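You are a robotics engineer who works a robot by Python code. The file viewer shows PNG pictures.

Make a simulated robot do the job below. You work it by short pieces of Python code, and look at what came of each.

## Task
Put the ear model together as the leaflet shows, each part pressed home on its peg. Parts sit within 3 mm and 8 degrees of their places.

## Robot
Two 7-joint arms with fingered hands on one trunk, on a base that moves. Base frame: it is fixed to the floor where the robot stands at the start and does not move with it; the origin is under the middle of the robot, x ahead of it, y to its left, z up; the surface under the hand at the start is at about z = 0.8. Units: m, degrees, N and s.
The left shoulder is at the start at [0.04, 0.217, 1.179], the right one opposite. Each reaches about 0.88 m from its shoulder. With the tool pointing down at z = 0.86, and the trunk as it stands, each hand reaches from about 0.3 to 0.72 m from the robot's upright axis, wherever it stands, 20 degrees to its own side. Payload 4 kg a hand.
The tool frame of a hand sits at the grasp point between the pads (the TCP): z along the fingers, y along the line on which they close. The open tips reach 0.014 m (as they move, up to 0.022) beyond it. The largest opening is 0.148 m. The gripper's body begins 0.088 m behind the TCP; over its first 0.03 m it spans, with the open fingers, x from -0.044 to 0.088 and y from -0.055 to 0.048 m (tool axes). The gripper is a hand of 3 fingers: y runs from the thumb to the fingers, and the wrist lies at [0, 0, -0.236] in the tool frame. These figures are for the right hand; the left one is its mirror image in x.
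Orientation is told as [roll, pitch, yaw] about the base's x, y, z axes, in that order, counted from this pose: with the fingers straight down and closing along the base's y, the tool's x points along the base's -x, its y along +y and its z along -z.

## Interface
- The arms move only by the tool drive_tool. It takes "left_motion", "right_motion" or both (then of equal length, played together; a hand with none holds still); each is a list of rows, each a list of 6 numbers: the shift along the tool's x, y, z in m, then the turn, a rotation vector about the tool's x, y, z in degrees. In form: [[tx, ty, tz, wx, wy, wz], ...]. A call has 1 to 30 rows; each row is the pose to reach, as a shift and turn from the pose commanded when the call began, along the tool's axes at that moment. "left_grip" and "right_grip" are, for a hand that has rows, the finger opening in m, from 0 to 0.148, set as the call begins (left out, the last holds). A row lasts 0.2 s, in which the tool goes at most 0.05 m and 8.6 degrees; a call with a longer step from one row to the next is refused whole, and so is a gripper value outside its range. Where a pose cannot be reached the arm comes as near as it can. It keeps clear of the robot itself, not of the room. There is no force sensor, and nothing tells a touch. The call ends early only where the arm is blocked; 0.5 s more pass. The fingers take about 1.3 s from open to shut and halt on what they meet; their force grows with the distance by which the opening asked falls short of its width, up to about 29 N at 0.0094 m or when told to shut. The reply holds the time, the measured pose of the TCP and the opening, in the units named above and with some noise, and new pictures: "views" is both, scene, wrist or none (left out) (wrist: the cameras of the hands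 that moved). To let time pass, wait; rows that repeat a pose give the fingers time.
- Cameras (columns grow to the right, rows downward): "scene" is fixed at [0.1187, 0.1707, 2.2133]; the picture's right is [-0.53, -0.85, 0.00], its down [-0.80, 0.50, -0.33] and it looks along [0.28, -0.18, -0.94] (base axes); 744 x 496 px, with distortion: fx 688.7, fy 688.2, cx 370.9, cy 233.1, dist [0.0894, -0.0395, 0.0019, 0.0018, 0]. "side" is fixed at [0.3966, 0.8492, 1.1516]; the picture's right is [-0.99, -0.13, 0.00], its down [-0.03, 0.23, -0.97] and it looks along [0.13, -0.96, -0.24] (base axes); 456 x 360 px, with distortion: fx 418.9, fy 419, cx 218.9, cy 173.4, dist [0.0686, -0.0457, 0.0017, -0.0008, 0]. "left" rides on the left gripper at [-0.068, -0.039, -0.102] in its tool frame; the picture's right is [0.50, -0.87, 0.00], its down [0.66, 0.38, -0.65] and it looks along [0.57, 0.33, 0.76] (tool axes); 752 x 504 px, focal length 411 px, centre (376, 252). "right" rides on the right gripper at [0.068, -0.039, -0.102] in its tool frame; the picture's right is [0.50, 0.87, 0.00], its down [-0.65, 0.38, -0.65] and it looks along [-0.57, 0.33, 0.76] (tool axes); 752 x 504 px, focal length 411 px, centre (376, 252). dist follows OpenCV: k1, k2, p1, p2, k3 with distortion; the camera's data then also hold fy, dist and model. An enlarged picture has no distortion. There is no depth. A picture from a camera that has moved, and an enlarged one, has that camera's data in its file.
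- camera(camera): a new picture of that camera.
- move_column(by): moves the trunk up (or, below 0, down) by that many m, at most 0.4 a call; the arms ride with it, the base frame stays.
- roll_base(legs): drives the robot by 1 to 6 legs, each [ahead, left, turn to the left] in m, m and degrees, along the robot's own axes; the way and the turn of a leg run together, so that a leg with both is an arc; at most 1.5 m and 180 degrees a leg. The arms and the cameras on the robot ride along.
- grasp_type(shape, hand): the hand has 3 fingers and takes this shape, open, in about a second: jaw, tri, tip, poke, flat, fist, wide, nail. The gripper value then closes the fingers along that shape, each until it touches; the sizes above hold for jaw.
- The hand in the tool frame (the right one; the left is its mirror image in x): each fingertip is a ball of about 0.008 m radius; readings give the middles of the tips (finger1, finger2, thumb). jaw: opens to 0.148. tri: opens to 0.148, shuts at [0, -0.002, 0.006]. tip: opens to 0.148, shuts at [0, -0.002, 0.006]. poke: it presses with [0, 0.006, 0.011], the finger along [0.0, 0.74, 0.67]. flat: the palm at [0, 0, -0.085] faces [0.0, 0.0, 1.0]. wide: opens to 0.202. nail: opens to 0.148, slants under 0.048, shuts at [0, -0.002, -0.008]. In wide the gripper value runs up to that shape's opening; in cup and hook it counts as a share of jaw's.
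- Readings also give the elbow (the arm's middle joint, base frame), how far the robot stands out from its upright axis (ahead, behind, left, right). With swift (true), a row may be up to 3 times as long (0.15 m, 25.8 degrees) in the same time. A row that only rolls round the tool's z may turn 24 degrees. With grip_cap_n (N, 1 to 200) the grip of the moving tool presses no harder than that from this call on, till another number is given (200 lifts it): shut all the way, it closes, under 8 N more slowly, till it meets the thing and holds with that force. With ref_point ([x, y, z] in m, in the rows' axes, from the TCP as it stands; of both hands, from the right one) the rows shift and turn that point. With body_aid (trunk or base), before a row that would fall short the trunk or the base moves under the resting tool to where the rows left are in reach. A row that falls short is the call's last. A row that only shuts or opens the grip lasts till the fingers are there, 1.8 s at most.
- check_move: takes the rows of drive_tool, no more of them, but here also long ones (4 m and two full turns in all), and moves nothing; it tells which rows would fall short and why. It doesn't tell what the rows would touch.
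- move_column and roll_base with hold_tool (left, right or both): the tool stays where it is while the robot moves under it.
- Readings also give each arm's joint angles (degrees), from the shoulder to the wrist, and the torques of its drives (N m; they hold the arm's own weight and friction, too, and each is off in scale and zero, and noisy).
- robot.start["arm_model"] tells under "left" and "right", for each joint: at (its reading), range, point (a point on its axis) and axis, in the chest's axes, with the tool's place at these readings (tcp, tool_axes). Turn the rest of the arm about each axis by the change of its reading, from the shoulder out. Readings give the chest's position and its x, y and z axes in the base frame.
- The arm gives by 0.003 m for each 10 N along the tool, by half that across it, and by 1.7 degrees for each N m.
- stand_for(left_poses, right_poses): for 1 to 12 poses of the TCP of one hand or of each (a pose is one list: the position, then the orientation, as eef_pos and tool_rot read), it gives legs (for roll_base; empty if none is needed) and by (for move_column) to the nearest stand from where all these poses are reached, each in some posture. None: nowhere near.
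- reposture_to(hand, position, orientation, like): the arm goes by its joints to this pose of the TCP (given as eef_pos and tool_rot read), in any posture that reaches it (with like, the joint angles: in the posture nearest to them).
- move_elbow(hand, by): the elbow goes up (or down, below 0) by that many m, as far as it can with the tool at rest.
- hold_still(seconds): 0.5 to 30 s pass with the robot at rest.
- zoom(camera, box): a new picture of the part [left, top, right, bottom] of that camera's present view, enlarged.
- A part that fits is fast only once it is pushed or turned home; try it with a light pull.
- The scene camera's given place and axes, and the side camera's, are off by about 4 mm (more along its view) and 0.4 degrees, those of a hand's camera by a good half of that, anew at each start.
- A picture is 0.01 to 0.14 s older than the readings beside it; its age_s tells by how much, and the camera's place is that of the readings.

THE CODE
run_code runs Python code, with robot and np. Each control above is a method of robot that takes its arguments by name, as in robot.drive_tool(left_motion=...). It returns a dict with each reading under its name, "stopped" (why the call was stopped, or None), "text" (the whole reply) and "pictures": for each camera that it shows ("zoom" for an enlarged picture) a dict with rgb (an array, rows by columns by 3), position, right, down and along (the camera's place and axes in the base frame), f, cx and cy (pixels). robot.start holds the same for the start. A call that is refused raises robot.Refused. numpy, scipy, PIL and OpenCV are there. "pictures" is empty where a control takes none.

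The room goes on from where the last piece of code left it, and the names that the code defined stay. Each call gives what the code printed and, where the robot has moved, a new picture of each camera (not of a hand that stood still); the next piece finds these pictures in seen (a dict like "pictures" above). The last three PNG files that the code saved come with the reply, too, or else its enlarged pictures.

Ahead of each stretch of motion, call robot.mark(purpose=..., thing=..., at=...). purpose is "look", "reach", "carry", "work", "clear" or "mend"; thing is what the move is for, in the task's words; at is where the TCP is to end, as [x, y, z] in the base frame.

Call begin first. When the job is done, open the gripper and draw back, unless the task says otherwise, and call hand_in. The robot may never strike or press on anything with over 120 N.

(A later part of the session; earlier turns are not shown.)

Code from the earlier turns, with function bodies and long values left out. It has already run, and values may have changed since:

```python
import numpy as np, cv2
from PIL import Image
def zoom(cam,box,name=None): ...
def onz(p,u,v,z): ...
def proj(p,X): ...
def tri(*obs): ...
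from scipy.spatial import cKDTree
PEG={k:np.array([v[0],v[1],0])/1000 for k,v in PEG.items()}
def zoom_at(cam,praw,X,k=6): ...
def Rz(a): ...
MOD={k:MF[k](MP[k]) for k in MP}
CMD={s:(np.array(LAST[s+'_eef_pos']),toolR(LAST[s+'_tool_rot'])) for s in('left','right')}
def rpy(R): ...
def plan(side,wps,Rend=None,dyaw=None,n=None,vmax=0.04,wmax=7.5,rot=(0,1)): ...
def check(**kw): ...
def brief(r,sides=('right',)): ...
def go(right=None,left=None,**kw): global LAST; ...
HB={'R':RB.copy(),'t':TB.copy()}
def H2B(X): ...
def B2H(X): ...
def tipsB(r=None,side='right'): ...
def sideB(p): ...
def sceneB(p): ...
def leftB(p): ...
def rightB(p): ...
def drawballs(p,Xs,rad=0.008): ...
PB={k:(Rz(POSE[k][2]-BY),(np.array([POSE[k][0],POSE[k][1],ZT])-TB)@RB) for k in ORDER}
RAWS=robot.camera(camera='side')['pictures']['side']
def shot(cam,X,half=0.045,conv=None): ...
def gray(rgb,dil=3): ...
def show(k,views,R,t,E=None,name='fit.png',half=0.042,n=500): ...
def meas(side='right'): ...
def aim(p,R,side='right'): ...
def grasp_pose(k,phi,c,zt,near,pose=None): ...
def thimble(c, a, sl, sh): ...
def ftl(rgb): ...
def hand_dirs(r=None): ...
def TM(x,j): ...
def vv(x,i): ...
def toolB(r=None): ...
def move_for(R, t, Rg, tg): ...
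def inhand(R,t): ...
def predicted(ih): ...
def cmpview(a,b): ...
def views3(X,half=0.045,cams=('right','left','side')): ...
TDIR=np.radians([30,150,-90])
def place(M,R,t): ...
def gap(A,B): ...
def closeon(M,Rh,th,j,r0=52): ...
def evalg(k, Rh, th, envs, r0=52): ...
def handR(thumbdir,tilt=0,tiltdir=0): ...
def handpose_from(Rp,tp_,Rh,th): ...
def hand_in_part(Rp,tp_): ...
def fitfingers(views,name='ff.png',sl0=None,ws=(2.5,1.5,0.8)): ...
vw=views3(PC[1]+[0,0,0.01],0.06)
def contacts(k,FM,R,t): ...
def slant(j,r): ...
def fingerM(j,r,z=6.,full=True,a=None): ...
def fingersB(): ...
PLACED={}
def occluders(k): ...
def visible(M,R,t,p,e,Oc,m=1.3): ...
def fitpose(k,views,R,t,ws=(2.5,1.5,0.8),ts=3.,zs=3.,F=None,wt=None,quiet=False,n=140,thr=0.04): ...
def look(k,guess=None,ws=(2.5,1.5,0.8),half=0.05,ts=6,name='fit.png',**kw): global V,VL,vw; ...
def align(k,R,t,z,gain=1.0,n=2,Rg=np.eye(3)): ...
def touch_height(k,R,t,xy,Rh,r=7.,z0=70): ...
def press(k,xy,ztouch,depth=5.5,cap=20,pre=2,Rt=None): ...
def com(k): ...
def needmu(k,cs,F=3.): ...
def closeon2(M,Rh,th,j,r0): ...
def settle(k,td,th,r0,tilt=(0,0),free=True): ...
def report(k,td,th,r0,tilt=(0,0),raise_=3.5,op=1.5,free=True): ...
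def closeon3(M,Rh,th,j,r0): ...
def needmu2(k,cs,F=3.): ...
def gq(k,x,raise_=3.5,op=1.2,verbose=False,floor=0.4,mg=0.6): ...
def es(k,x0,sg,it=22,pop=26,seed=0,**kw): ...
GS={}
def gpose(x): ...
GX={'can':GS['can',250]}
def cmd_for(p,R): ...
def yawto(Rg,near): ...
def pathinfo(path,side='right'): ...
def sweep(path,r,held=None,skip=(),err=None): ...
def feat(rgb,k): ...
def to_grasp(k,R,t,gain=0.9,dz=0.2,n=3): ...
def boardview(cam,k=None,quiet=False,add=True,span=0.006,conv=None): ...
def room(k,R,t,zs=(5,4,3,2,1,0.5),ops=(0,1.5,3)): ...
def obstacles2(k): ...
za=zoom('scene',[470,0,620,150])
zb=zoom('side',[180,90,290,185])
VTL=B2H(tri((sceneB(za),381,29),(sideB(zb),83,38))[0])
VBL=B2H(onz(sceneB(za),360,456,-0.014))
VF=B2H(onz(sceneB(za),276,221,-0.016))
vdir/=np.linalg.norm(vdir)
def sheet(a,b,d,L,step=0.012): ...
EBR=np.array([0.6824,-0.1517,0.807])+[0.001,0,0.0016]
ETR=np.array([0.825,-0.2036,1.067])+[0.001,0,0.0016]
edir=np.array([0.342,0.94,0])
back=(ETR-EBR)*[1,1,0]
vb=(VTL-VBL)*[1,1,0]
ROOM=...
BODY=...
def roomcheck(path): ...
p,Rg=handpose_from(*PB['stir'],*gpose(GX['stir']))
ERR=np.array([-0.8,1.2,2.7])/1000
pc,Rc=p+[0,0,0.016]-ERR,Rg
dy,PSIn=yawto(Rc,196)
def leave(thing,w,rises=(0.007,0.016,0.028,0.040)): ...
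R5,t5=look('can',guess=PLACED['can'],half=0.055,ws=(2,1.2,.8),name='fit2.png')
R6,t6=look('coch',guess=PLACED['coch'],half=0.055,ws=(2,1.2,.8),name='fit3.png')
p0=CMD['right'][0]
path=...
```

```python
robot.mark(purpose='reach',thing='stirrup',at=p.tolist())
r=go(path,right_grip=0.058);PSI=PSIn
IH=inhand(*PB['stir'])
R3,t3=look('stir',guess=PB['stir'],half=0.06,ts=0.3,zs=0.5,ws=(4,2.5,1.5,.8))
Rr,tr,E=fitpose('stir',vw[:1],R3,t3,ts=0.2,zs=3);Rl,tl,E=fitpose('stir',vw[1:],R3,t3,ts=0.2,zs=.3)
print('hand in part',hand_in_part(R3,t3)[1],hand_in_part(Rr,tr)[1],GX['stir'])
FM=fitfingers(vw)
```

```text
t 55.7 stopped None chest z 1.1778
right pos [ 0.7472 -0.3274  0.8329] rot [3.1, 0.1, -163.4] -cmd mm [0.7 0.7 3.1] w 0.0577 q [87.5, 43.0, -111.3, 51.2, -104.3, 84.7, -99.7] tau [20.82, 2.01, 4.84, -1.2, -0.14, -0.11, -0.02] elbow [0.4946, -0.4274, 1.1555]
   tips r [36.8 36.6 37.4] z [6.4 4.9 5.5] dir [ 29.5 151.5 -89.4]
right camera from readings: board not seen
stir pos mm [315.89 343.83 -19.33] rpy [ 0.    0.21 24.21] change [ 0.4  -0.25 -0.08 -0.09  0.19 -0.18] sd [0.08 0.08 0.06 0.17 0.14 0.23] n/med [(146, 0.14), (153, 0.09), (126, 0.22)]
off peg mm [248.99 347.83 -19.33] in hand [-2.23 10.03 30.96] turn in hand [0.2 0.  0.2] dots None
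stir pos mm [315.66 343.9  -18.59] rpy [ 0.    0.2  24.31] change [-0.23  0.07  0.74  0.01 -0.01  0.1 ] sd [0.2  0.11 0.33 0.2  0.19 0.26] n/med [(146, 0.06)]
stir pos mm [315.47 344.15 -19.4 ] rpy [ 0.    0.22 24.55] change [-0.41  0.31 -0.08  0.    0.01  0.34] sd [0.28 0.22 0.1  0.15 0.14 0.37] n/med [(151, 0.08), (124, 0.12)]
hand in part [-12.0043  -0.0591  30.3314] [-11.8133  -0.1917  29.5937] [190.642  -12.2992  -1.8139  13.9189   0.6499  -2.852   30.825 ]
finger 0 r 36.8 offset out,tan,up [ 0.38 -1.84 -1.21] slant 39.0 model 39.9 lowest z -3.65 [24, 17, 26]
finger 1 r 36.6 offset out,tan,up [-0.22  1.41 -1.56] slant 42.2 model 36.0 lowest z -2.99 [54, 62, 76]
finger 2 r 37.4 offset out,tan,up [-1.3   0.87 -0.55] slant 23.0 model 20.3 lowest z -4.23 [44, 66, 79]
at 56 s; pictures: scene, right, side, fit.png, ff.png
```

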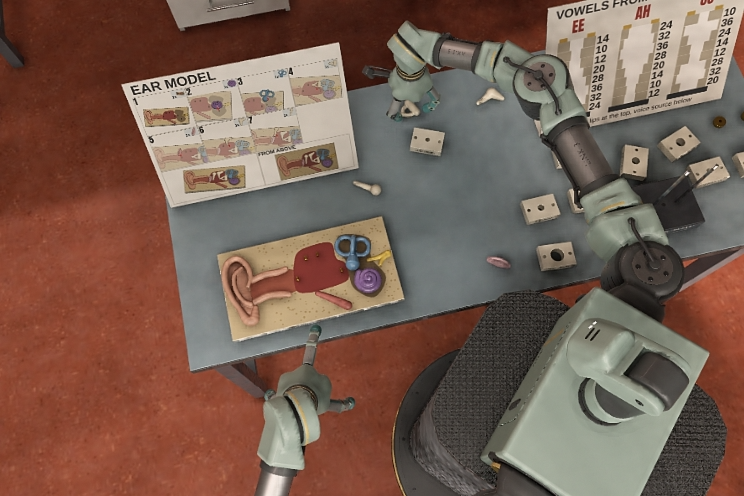

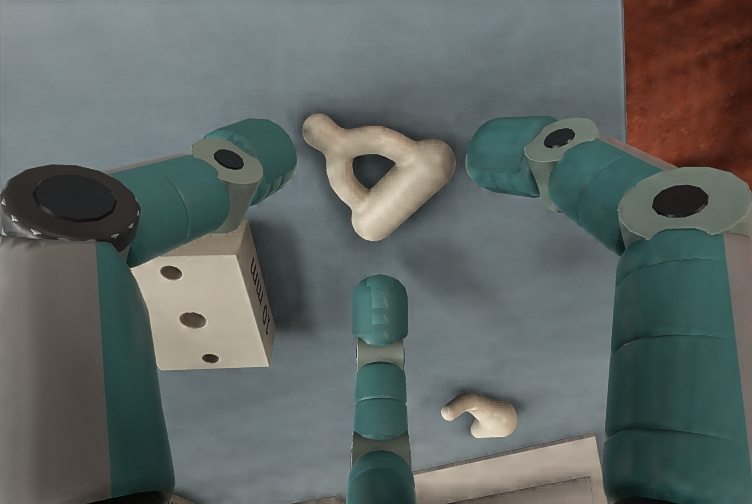

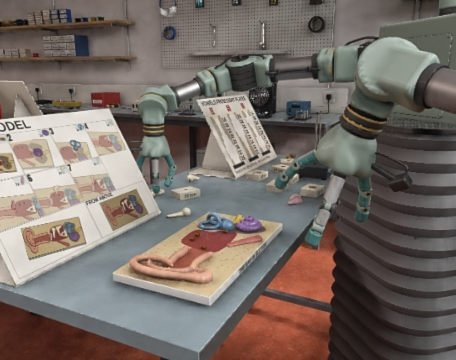

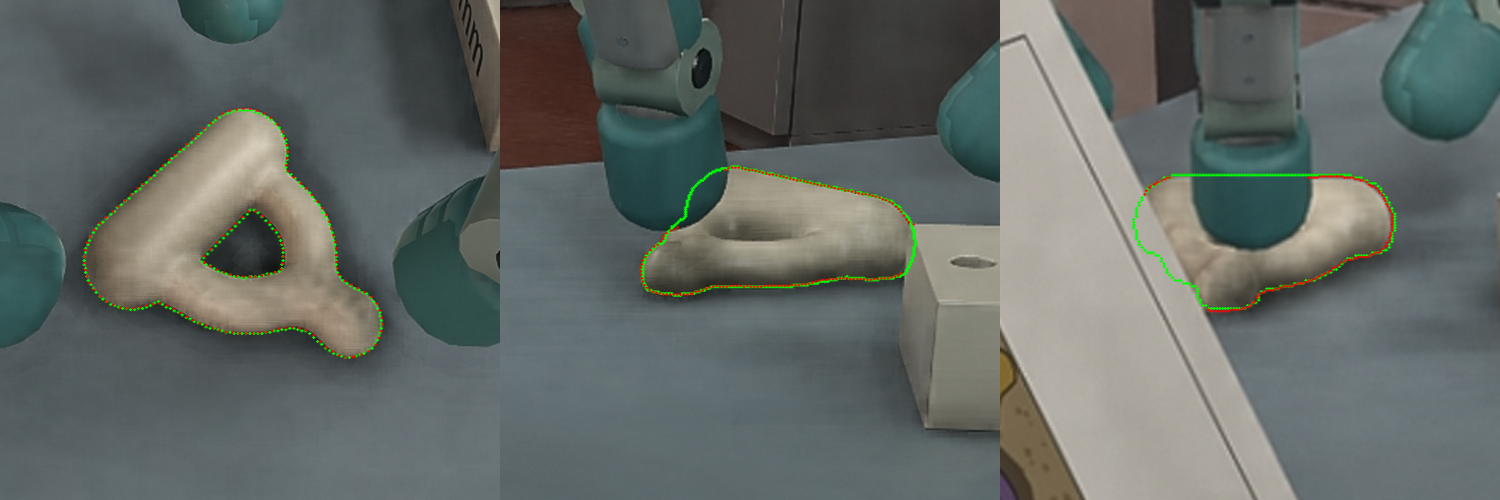

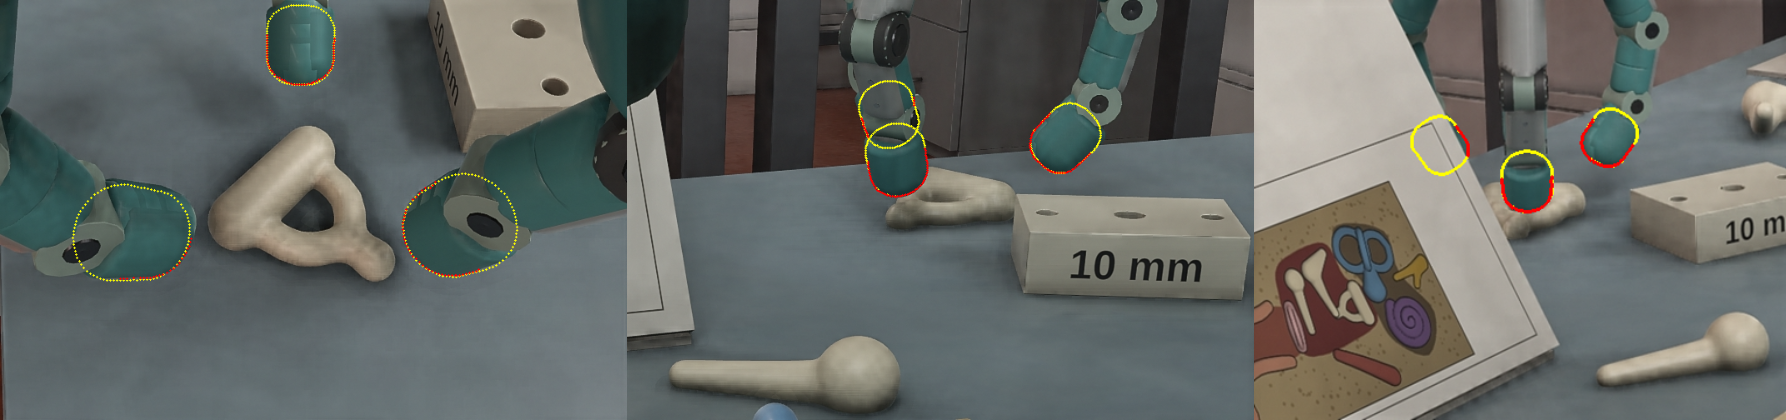

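```python
PB['stir']=(Rz(24.3),t3.copy());R3,t3=PB['stir']
pc,Rc=CMD['right'];d=HB['R']@R3@np.array([-0.3,-1.5,-15.0])/1000
r=go(plan('right',[pc+d*[1,1,0.3],pc+d],Rend=Rc,n=4))
R3,t3=look('stir',guess=PB['stir'],half=0.06,ts=0.3,zs=0.5,ws=(1.5,.8))
Rr,tr,E=fitpose('stir',vw[:1],R3,t3,ts=0.2,zs=3,ws=(1.5,.8))
print('hand in part',hand_in_part(R3,t3)[1],hand_in_part(Rr,tr)[1])
FM=fitfingers(vw);contacts('stir',FM,R3,t3)
```

```text
t 56.9 stopped None chest z 1.1777
right pos [ 0.7453 -0.3285  0.8176] rot [3.0, 0.1, -163.3] -cmd mm [ 0.3 -0.6  2.8] w 0.0577 q [85.8, 42.7, -110.9, 50.4, -103.9, 83.2, -99.4] tau [19.95, 1.16, 4.9, -1.78, -0.1, -0.17, 0.03] elbow [0.4966, -0.424, 1.1441]
   tips r [36.8 36.6 37.4] z [6.4 4.9 5.5] dir [ 29.5 151.5 -89.4]
right camera from readings: board not seen
stir pos mm [314.8  343.01 -19.02] rpy [ 0.12  0.38 24.62] change [-1.08 -0.83  0.3  -0.05  0.39  0.32] sd [0.09 0.08 0.06 0.17 0.2  0.27] n/med [(141, 0.07), (111, 0.06), (83, 0.21)]
off peg mm [247.9  347.01 -19.02] in hand [-0.14  9.03 15.27] turn in hand [ 0.3  0.2 -0.1] dots None
stir pos mm [315.03 342.82 -19.25] rpy [ 0.12  0.37 24.41] change [ 0.22 -0.18 -0.22  0.   -0.01 -0.21] sd [0.21 0.11 0.31 0.19 0.19 0.27] n/med [(141, 0.06)]
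hand in part [-9.7738 -1.6507 14.7109] [-9.8947 -1.4252 14.934 ]
finger 0 r 36.8 offset out,tan,up [-1.35  0.58  1.78] slant 37.1 model 39.9 lowest z -16.01 [47, 22, 0]
finger 1 r 36.6 offset out,tan,up [-1.42  0.14 -0.07] slant 40.4 model 36.0 lowest z -16.78 [50, 32, 76]
finger 2 r 37.4 offset out,tan,up [-0.15  0.3   0.62] slant 21.6 model 20.3 lowest z -18.22 [41, 65, 78]
   gap 3.91 up angle 25.8 lowest in part 3.0
   gap 5.52 up angle 22.1 lowest in part 2.4
   gap 1.99 up angle 32.0 lowest in part 0.5
at 57 s; pictures: scene, right, side, fit.png, ff.png
```

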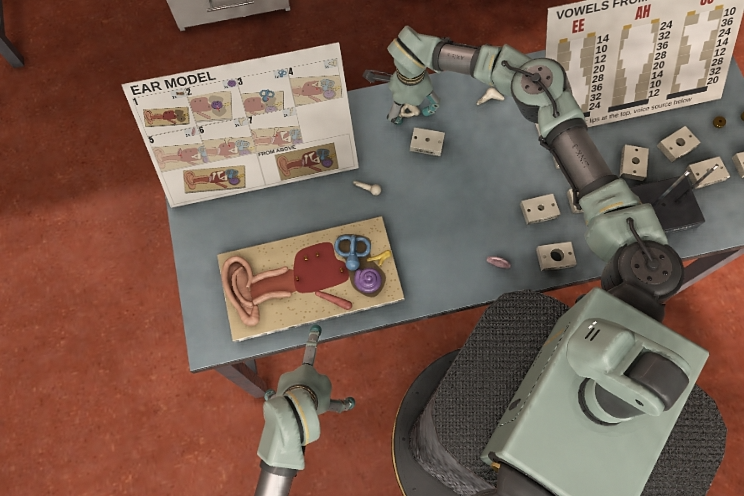

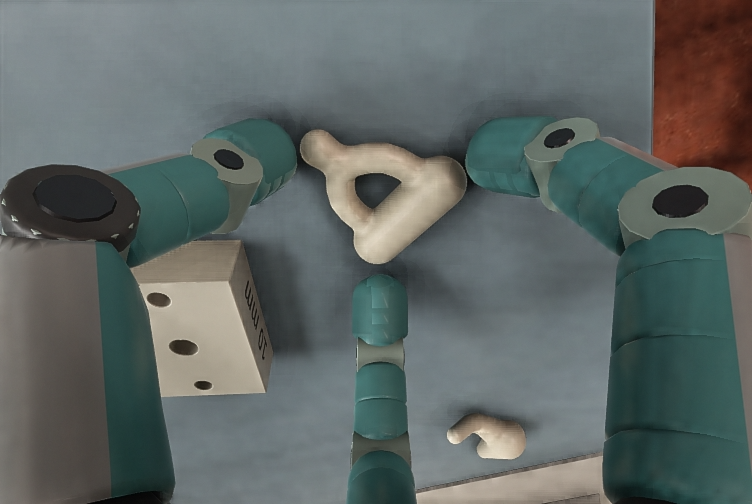

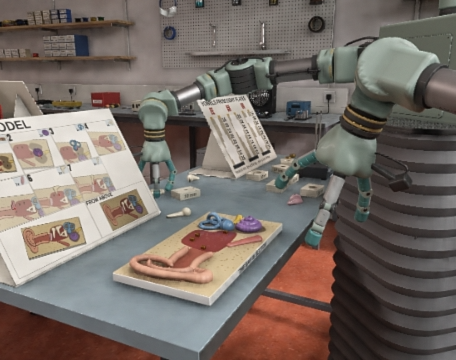

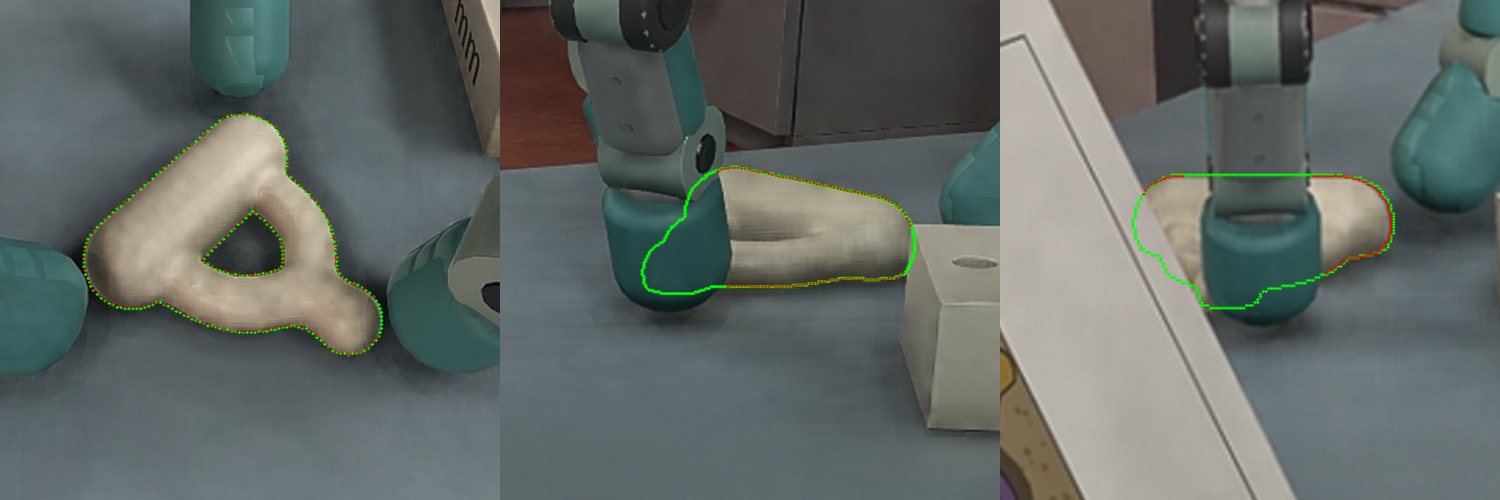

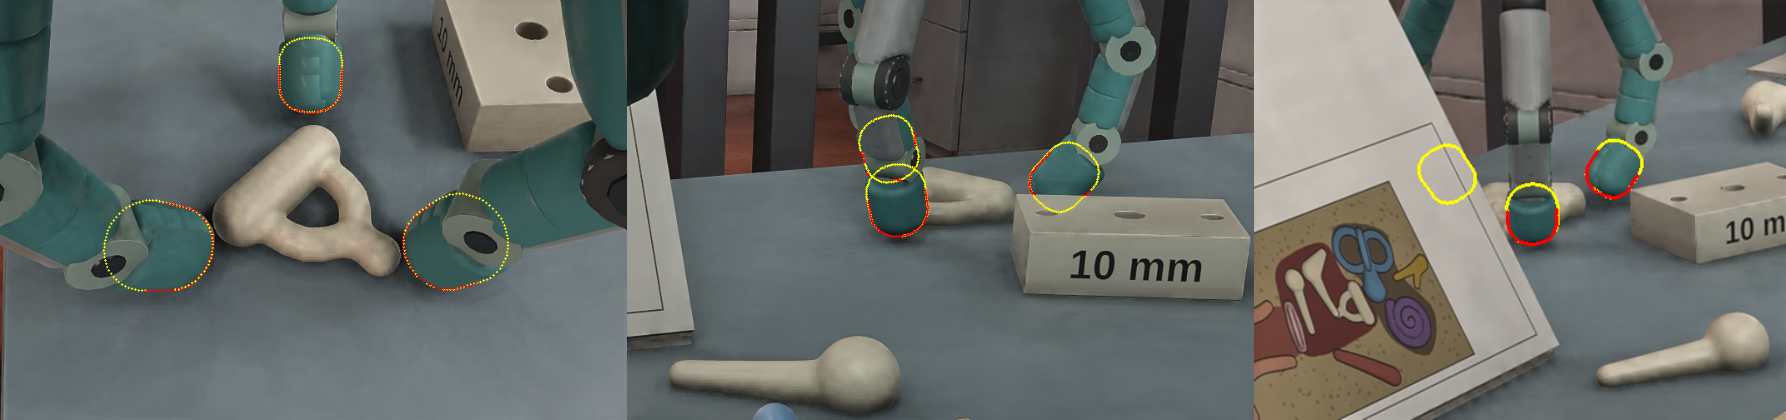

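```python
pc,Rc=CMD['right'];d=HB['R']@R3@np.array([-1.3,-0.1,-1.3])/1000
r=go([(pc+d,Rc)]*2)
r=go([CMD['right']],right_grip=0.0,grip_cap_n=2.5)
R3,t3=look('stir',guess=(R3,t3),half=0.06,ts=1,zs=0.5,ws=(3,1.5,.8));IH=inhand(R3,t3)
print('hand in part',hand_in_part(R3,t3)[1]);FM=fitfingers(vw);contacts('stir',FM,R3,t3)
BOX=[280,100,500,290];REF=zoom('right',BOX)
```

```text
t 57.6 stopped None chest z 1.1778
right pos [ 0.7442 -0.3251  0.8165] rot [3.1, 0.1, -163.2] -cmd mm [-0.6  1.5  3. ] w 0.0577 q [85.6, 42.5, -110.8, 50.6, -104.0, 83.0, -98.9] tau [20.38, 2.57, 4.77, -1.19, -0.16, -0.1, 0.02] elbow [0.4953, -0.4247, 1.1425]
   tips r [36.8 36.6 37.4] z [6.4 4.9 5.5] dir [ 29.5 151.5 -89.4]
t 58.9 stopped None chest z 1.1778
right pos [ 0.7443 -0.3255  0.8165] rot [3.0, 0.2, -163.3] -cmd mm [-0.5  1.1  3. ] w 0.0412 q [85.6, 42.6, -110.8, 50.5, -104.0, 83.0, -99.0] tau [20.38, 1.28, 4.92, -0.93, -0.06, -0.07, 0.08] elbow [0.4953, -0.4247, 1.1425]
   tips r [27.2 26.  26.1] z [4.8 5.1 5.3] dir [ 29.8 150.3 -89.6]
right camera from readings: board not seen
stir pos mm [312.15 336.06 -18.94] rpy [0.23 0.31 7.18] change [ -2.65  -6.95   0.09   0.13  -0.04 -17.44] sd [0.09 0.1  0.07 0.22 0.24 0.28] n/med [(118, 0.11), (126, 0.07), (95, 0.21)]
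off peg mm [245.25 340.06 -18.94] in hand [-4.22  6.1  13.91] turn in hand [ 0.1 -0.7 17.3] dots None
hand in part [-8.0469  0.5468 13.5398]
finger 0 r 27.2 offset out,tan,up [-2.22 -0.61  0.46] slant 56.2 model 45.7 lowest z -18.6 [44, 16, 37]
finger 1 r 26.0 offset out,tan,up [-1.51  0.4   1.45] slant 50.1 model 42.4 lowest z -17.63 [49, 25, 52]
finger 2 r 26.1 offset out,tan,up [-0.27  0.12  0.99] slant 29.9 model 28.2 lowest z -18.86 [37, 63, 76]
   gap -1.15 up angle 24.7 lowest in part 0.2
   gap -0.64 up angle 24.9 lowest in part 1.5
   gap -1.01 up angle 31.5 lowest in part -0.1
at 59 s; pictures: scene, right, side, fit.png, ff.png
```

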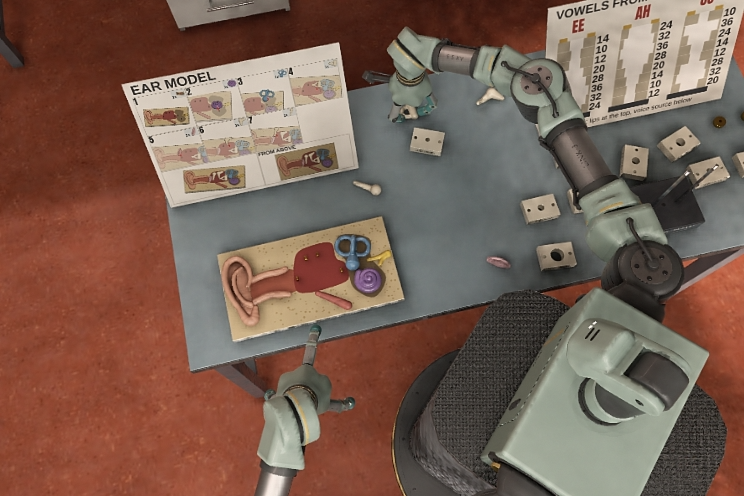

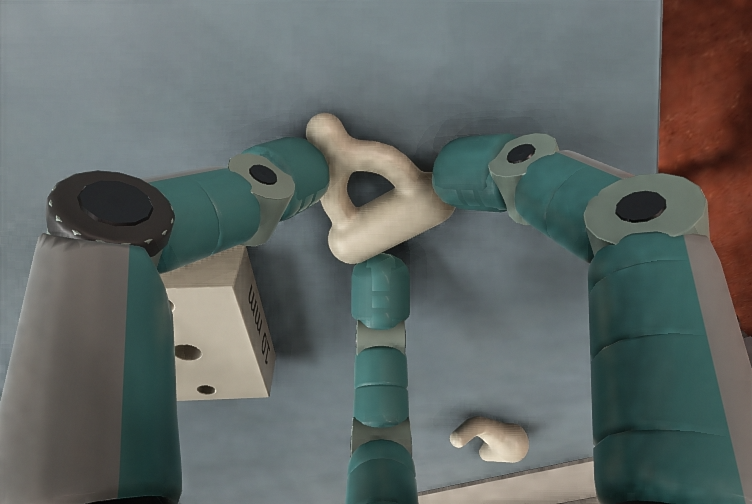

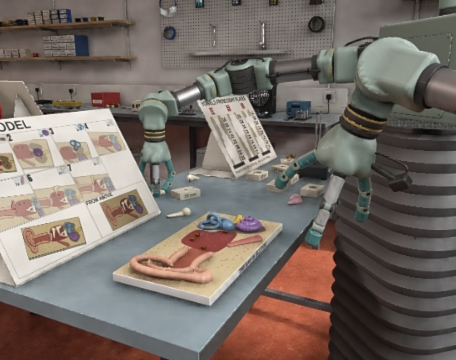

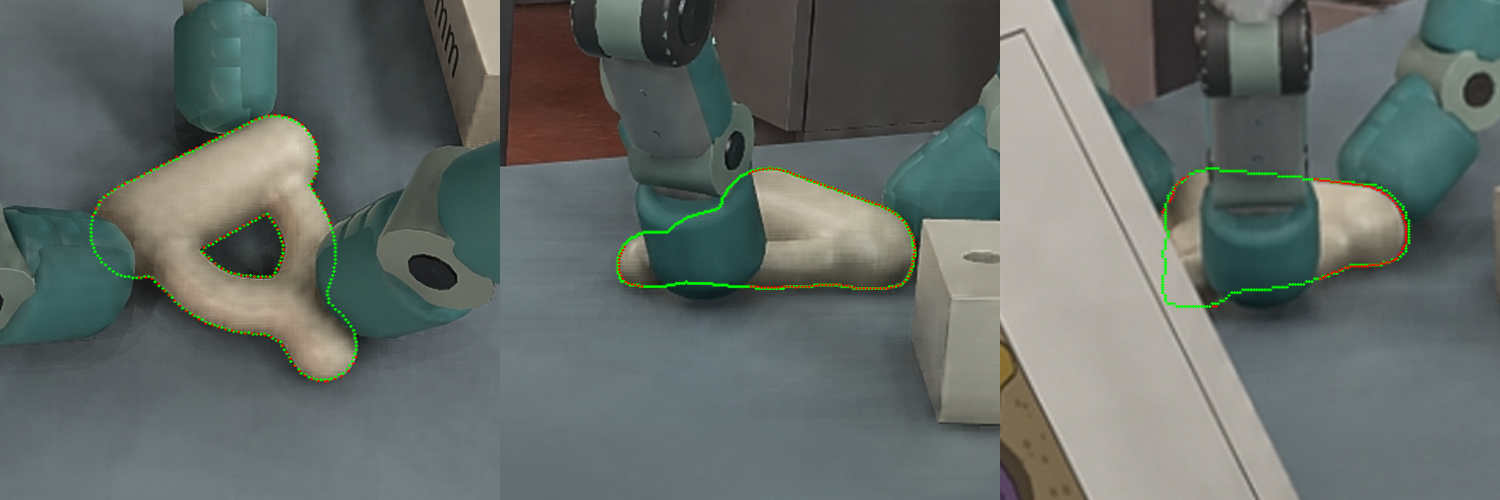

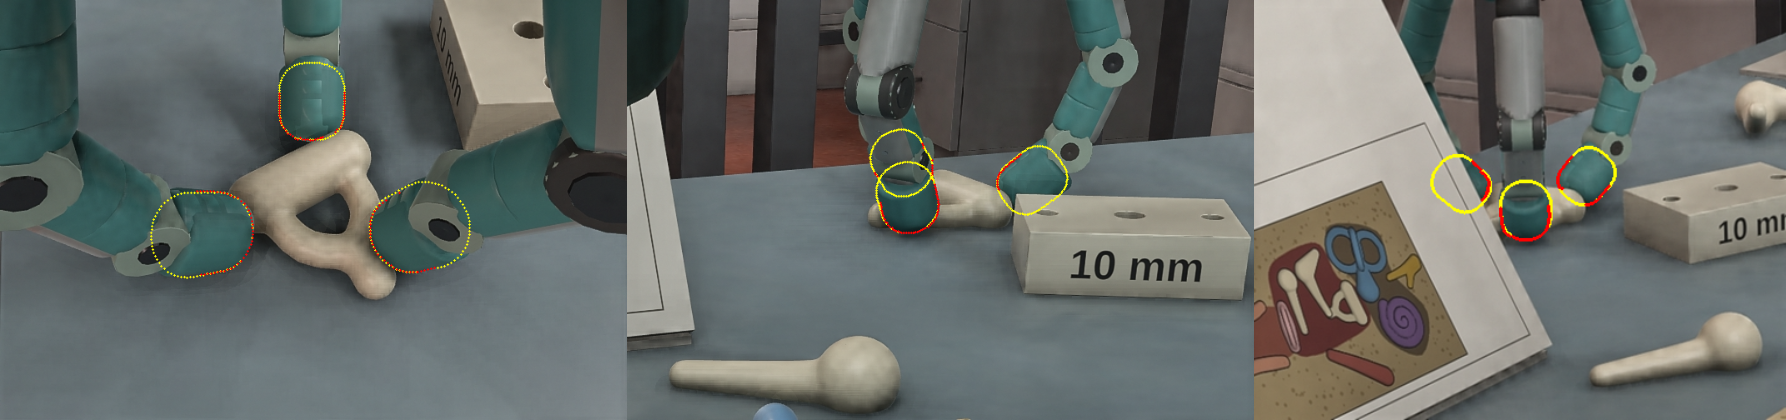

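```python
def cs_of(k,FM,R,t):
    M=MOD[k];out=[]
    for F in FM:
        F=place(F-np.r_[t*1000,0],R.T,np.zeros(3));d=np.linalg.norm(F[:,None,:3]-M[None,:,:3],axis=-1)-F[:,3:]-M[None,:,3];i,m=np.unravel_index(d.argmin(),d.shape);n=F[i,:3]-M[m,:3];n/=np.linalg.norm(n)
        out.append((M[m,:3]+n*(M[m,3]-.5),n));print('  at',out[-1][0].round(1),'normal dir',np.degrees(np.arctan2(n[1],n[0])).round(0),'up',np.degrees(np.arcsin(n[2])).round(0))
    return out
print(needmu2('stir',cs_of('stir',FM,R3,t3)))
room('stir',R3,t3,zs=(7,6,5,4,3),ops=(0,1.5))
```

```text
at [-2.3 22.   7.7] normal dir 108.0 up 25.0
  at [  7.2 -15.2   8. ] normal dir -2.0 up 28.0
  at [-35.2  -4.4   5.3] normal dir -82.0 up 31.0
2.496532650566874
7 [[6.2, 2.8, 20.2], [5.7, 1.8, 19.1]] floor 6.6
6 [[5.6, 2.2, 19.6], [5.0, 1.2, 18.7]] floor 5.6
5 [[5.0, 1.5, 19.1], [4.4, 0.5, 18.2]] floor 4.6
4 [[4.4, 0.8, 18.5], [3.8, -0.1, 17.6]] floor 3.6
3 [[3.9, 0.2, 18.0], [3.2, -0.8, 17.0]] floor 2.6
at 59 s; pictures: none, as the robot has not moved
```

```python
robot.mark(purpose='carry',thing='stirrup',at=B2H(PEG['stir']+[-0.008,0,0.018]).tolist())
pc,Rc=CMD['right']
r=go([(pc+[0,0,d],Rc) for d in(0.002,0.004,0.006)])
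R4,t4=look('stir',half=0.06,ts=6,ws=(4,2.5,1.5,.8))
NOW=zoom('right',BOX);Image.fromarray(np.hstack([REF['rgb'],NOW['rgb']])).save('now.png')
```

```text
t 60.2 stopped None chest z 1.1777
right pos [ 0.7443 -0.3262  0.8227] rot [3.2, 0.2, -163.2] -cmd mm [-0.5  0.4  3.2] w 0.0224 q [86.6, 42.9, -111.1, 51.4, -104.3, 83.7, -98.8] tau [21.01, 0.77, 4.79, -1.16, -0.01, -0.03, -0.07] elbow [0.4959, -0.4287, 1.1508]
   tips r [19.9 18.  17.9] z [5.5 5.7 6.1] dir [ 30.4 150.5 -91.3]
right camera from readings: board not seen
stir pos mm [309.9  337.23 -16.26] rpy [ 2.08 -3.46  5.64] change [-2.95  0.9  -3.55  2.15 -3.37 -1.59] sd [0.21 0.3  0.32 0.98 0.41 0.91] n/med [(55, 0.09), (74, 0.22), (57, 0.53)]
off peg mm [243.   341.23 -16.26] in hand [-1.79  4.01 17.36] turn in hand [-4.  -0.3  1.6] dots None
at 61 s; pictures: scene, right, side, fit.png, now.png
```

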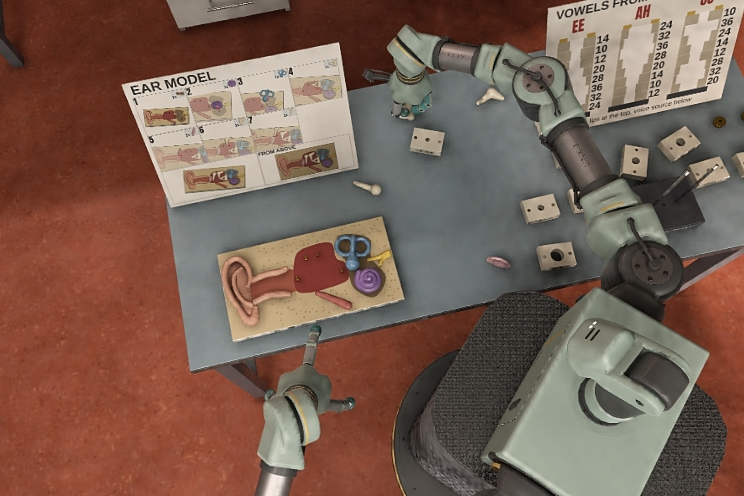

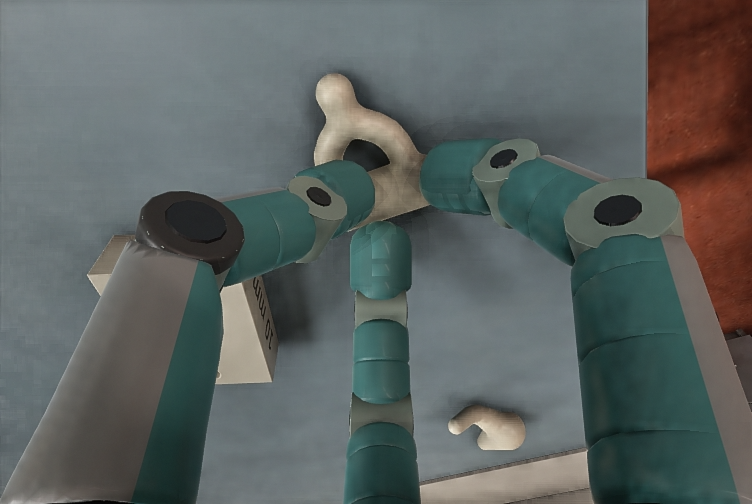

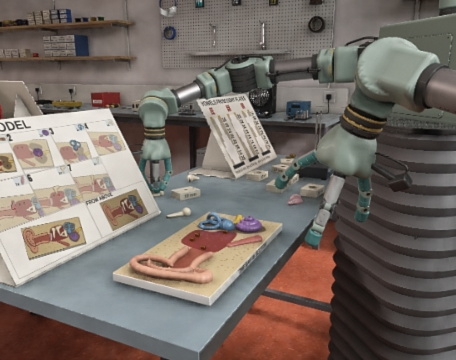

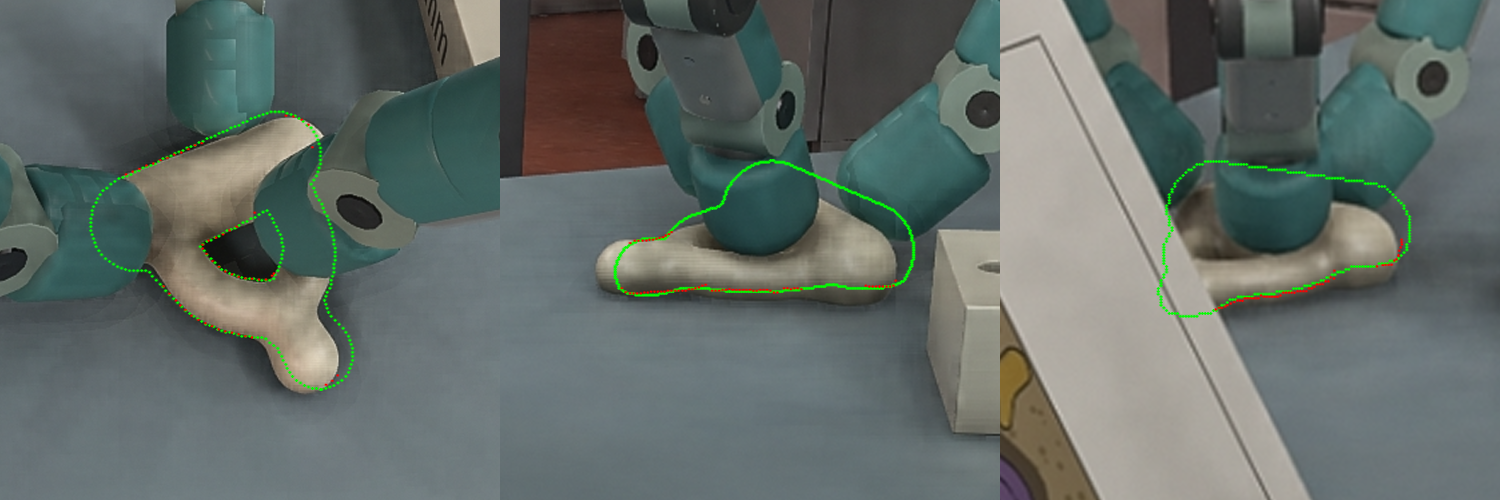

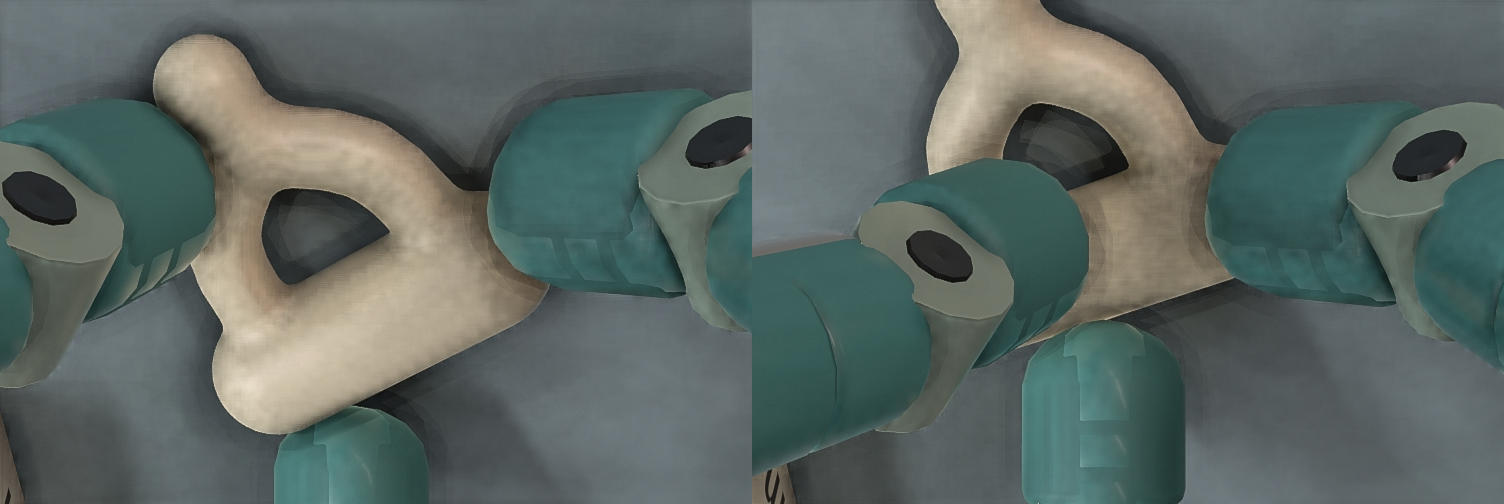

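```python
pc,Rc=CMD['right'];robot.mark(purpose='mend',thing='stirrup',at=(pc+ERR+[0,0,0.026]).tolist())
r=go([(pc+[0,0,d],Rc) for d in(0.006,0.016,0.026)],right_grip=0.04)
r=robot.grasp_type(shape='nail',hand='right');LAST=r;brief(r)
r=go([CMD['right']],right_grip=0.046,grip_cap_n=5);print(r['right_fingertips'])
R3,t3=look('stir',guess=(Rz(2),np.array([0.308,0.337,-0.0192])),half=0.075,ts=0.3,zs=0.5,ws=(5,3,1.5,.8))
for i,p_ in enumerate(vw): Image.fromarray(np.asarray(p_['rgb'])[::-1,::-1] if i<2 else np.asarray(p_['rgb'])).save(f'n{i}.png')
```

```text
t 62.0 stopped None chest z 1.1777
right pos [ 0.7436 -0.3238  0.8488] rot [3.0, 0.2, -163.3] -cmd mm [-1.2  2.8  3.3] w 0.0398 q [89.8, 44.1, -111.9, 54.2, -105.1, 86.3, -98.5] tau [20.21, -0.01, 4.97, -1.62, -0.06, 0.01, -0.02] elbow [0.4948, -0.4318, 1.1641]
   tips r [27.6 27.7 28.4] z [6.4 5.4 6. ] dir [ 30.5 149.9 -89.8]
t 62.9 stopped None chest z 1.1778
right pos [ 0.7438 -0.3237  0.8491] rot [3.0, 0.2, -163.3] -cmd mm [-1.   2.9  3.6] w 0.1426 q [89.8, 44.0, -111.9, 54.2, -105.1, 86.3, -98.5] tau [20.3, 0.29, 5.51, -1.16, -0.14, -0.01, 0.03] elbow [0.4948, -0.4318, 1.1641]
   tips r [81.2 80.6 81. ] z [5.8 5.8 6.9] dir [ 30.1 150.5 -89.6]
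t 65.4 stopped None chest z 1.1778
right pos [ 0.7437 -0.3237  0.849 ] rot [3.0, 0.2, -163.3] -cmd mm [-1.1  2.9  3.5] w 0.0475 q [89.8, 44.0, -111.9, 54.2, -105.1, 86.3, -98.5] tau [20.15, 0.19, 5.19, -1.25, -0.08, -0.09, 0.03] elbow [0.4948, -0.4318, 1.1641]
   tips r [30.9 30.  30.6] z [-8.1 -7.9 -7. ] dir [ 30.3 150.6 -88.9]
[[0.0267, 0.0156, -0.0081], [-0.0261, 0.0147, -0.0079], [0.0006, -0.0306, -0.007]]
right camera from readings: board not seen
stir pos mm [305.74 334.16 -19.12] rpy [-0.14  0.29 -4.3 ] change [-2.26 -2.84  0.08 -0.14  0.29 -6.3 ] sd [0.06 0.07 0.05 0.14 0.14 0.19] n/med [(158, 0.08), (199, 0.1), (173, 0.17)]
off peg mm [238.84 338.16 -19.12] in hand [-2.15 -0.05 46.32] turn in hand [ 0.2 -0.9 11.4] dots None
at 65 s; pictures: scene, right, side, n0.png, n1.png, n2.png
```

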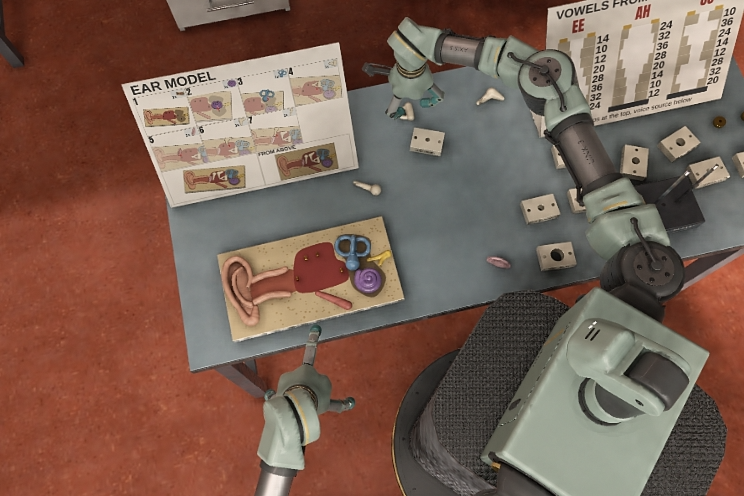

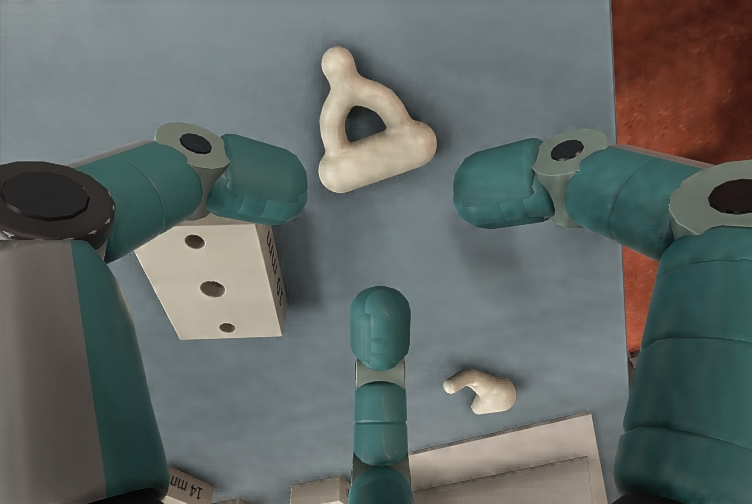

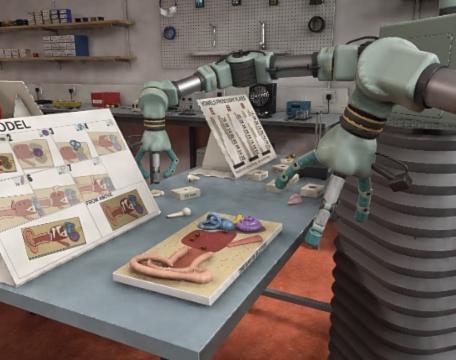

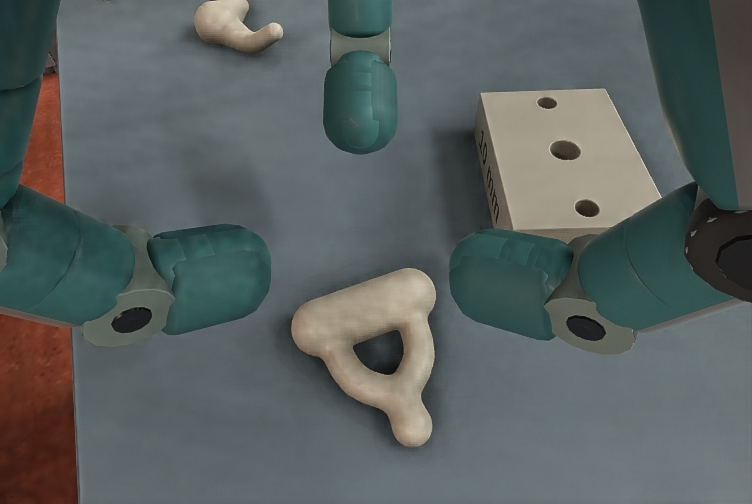

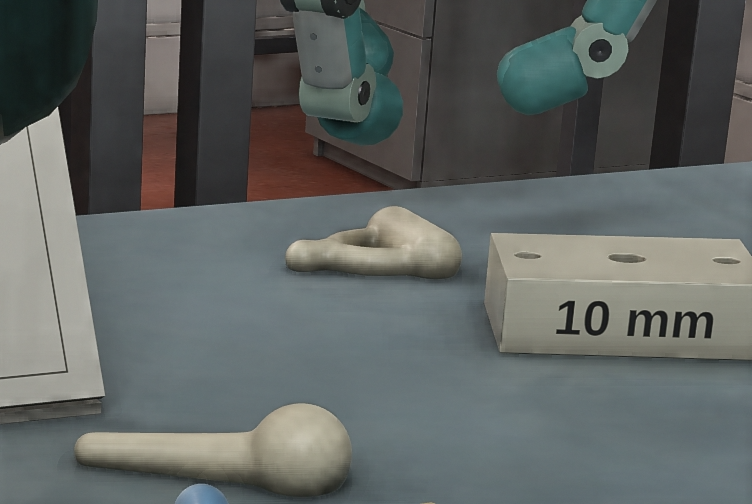

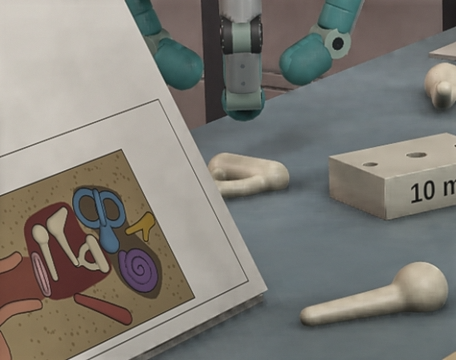

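```python
PB['stir']=(Rz(-4.3),np.array([t3[0],t3[1],-0.01925]))
vf=[rightB(zoom('right',[180,100,580,368])),leftB(zoom_at('left',leftB(robot.camera(camera='left')['pictures']['left']),toolB()[0]+[0,0,0.005],6)),sideB(zoom_at('side',sideB(RAWS),toolB()[0],6))]
FM=fitfingers(vf,sl0=[65,65,60],ws=(3.5,2.5,1.5,0.8))
a=vf[1];c=proj(a,FM[1][:,:3].mean(0)/1000)[0];Image.fromarray(np.asarray(a['rgb'])[int(c[1])-100:int(c[1])+100,int(c[0])-140:int(c[0])+140][::-1,::-1]).resize((1120,800),Image.BICUBIC).save('n1.png')
zoom('right',[440,120,600,240])
```

```text
finger 0 r 30.9 offset out,tan,up [-1.8  -0.69  0.86] slant 65.5 model 43.4 lowest z 26.6 [42, 27, 77]
finger 1 r 30.0 offset out,tan,up [0.02 0.6  0.9 ] slant 67.3 model 40.0 lowest z 26.1 [56, 46, 75]
finger 2 r 30.6 offset out,tan,up [-1.83  1.38  0.44] slant 67.6 model 25.1 lowest z 22.19 [48, 54, 52]
at 65 s; pictures: ff.png, n1.png
```

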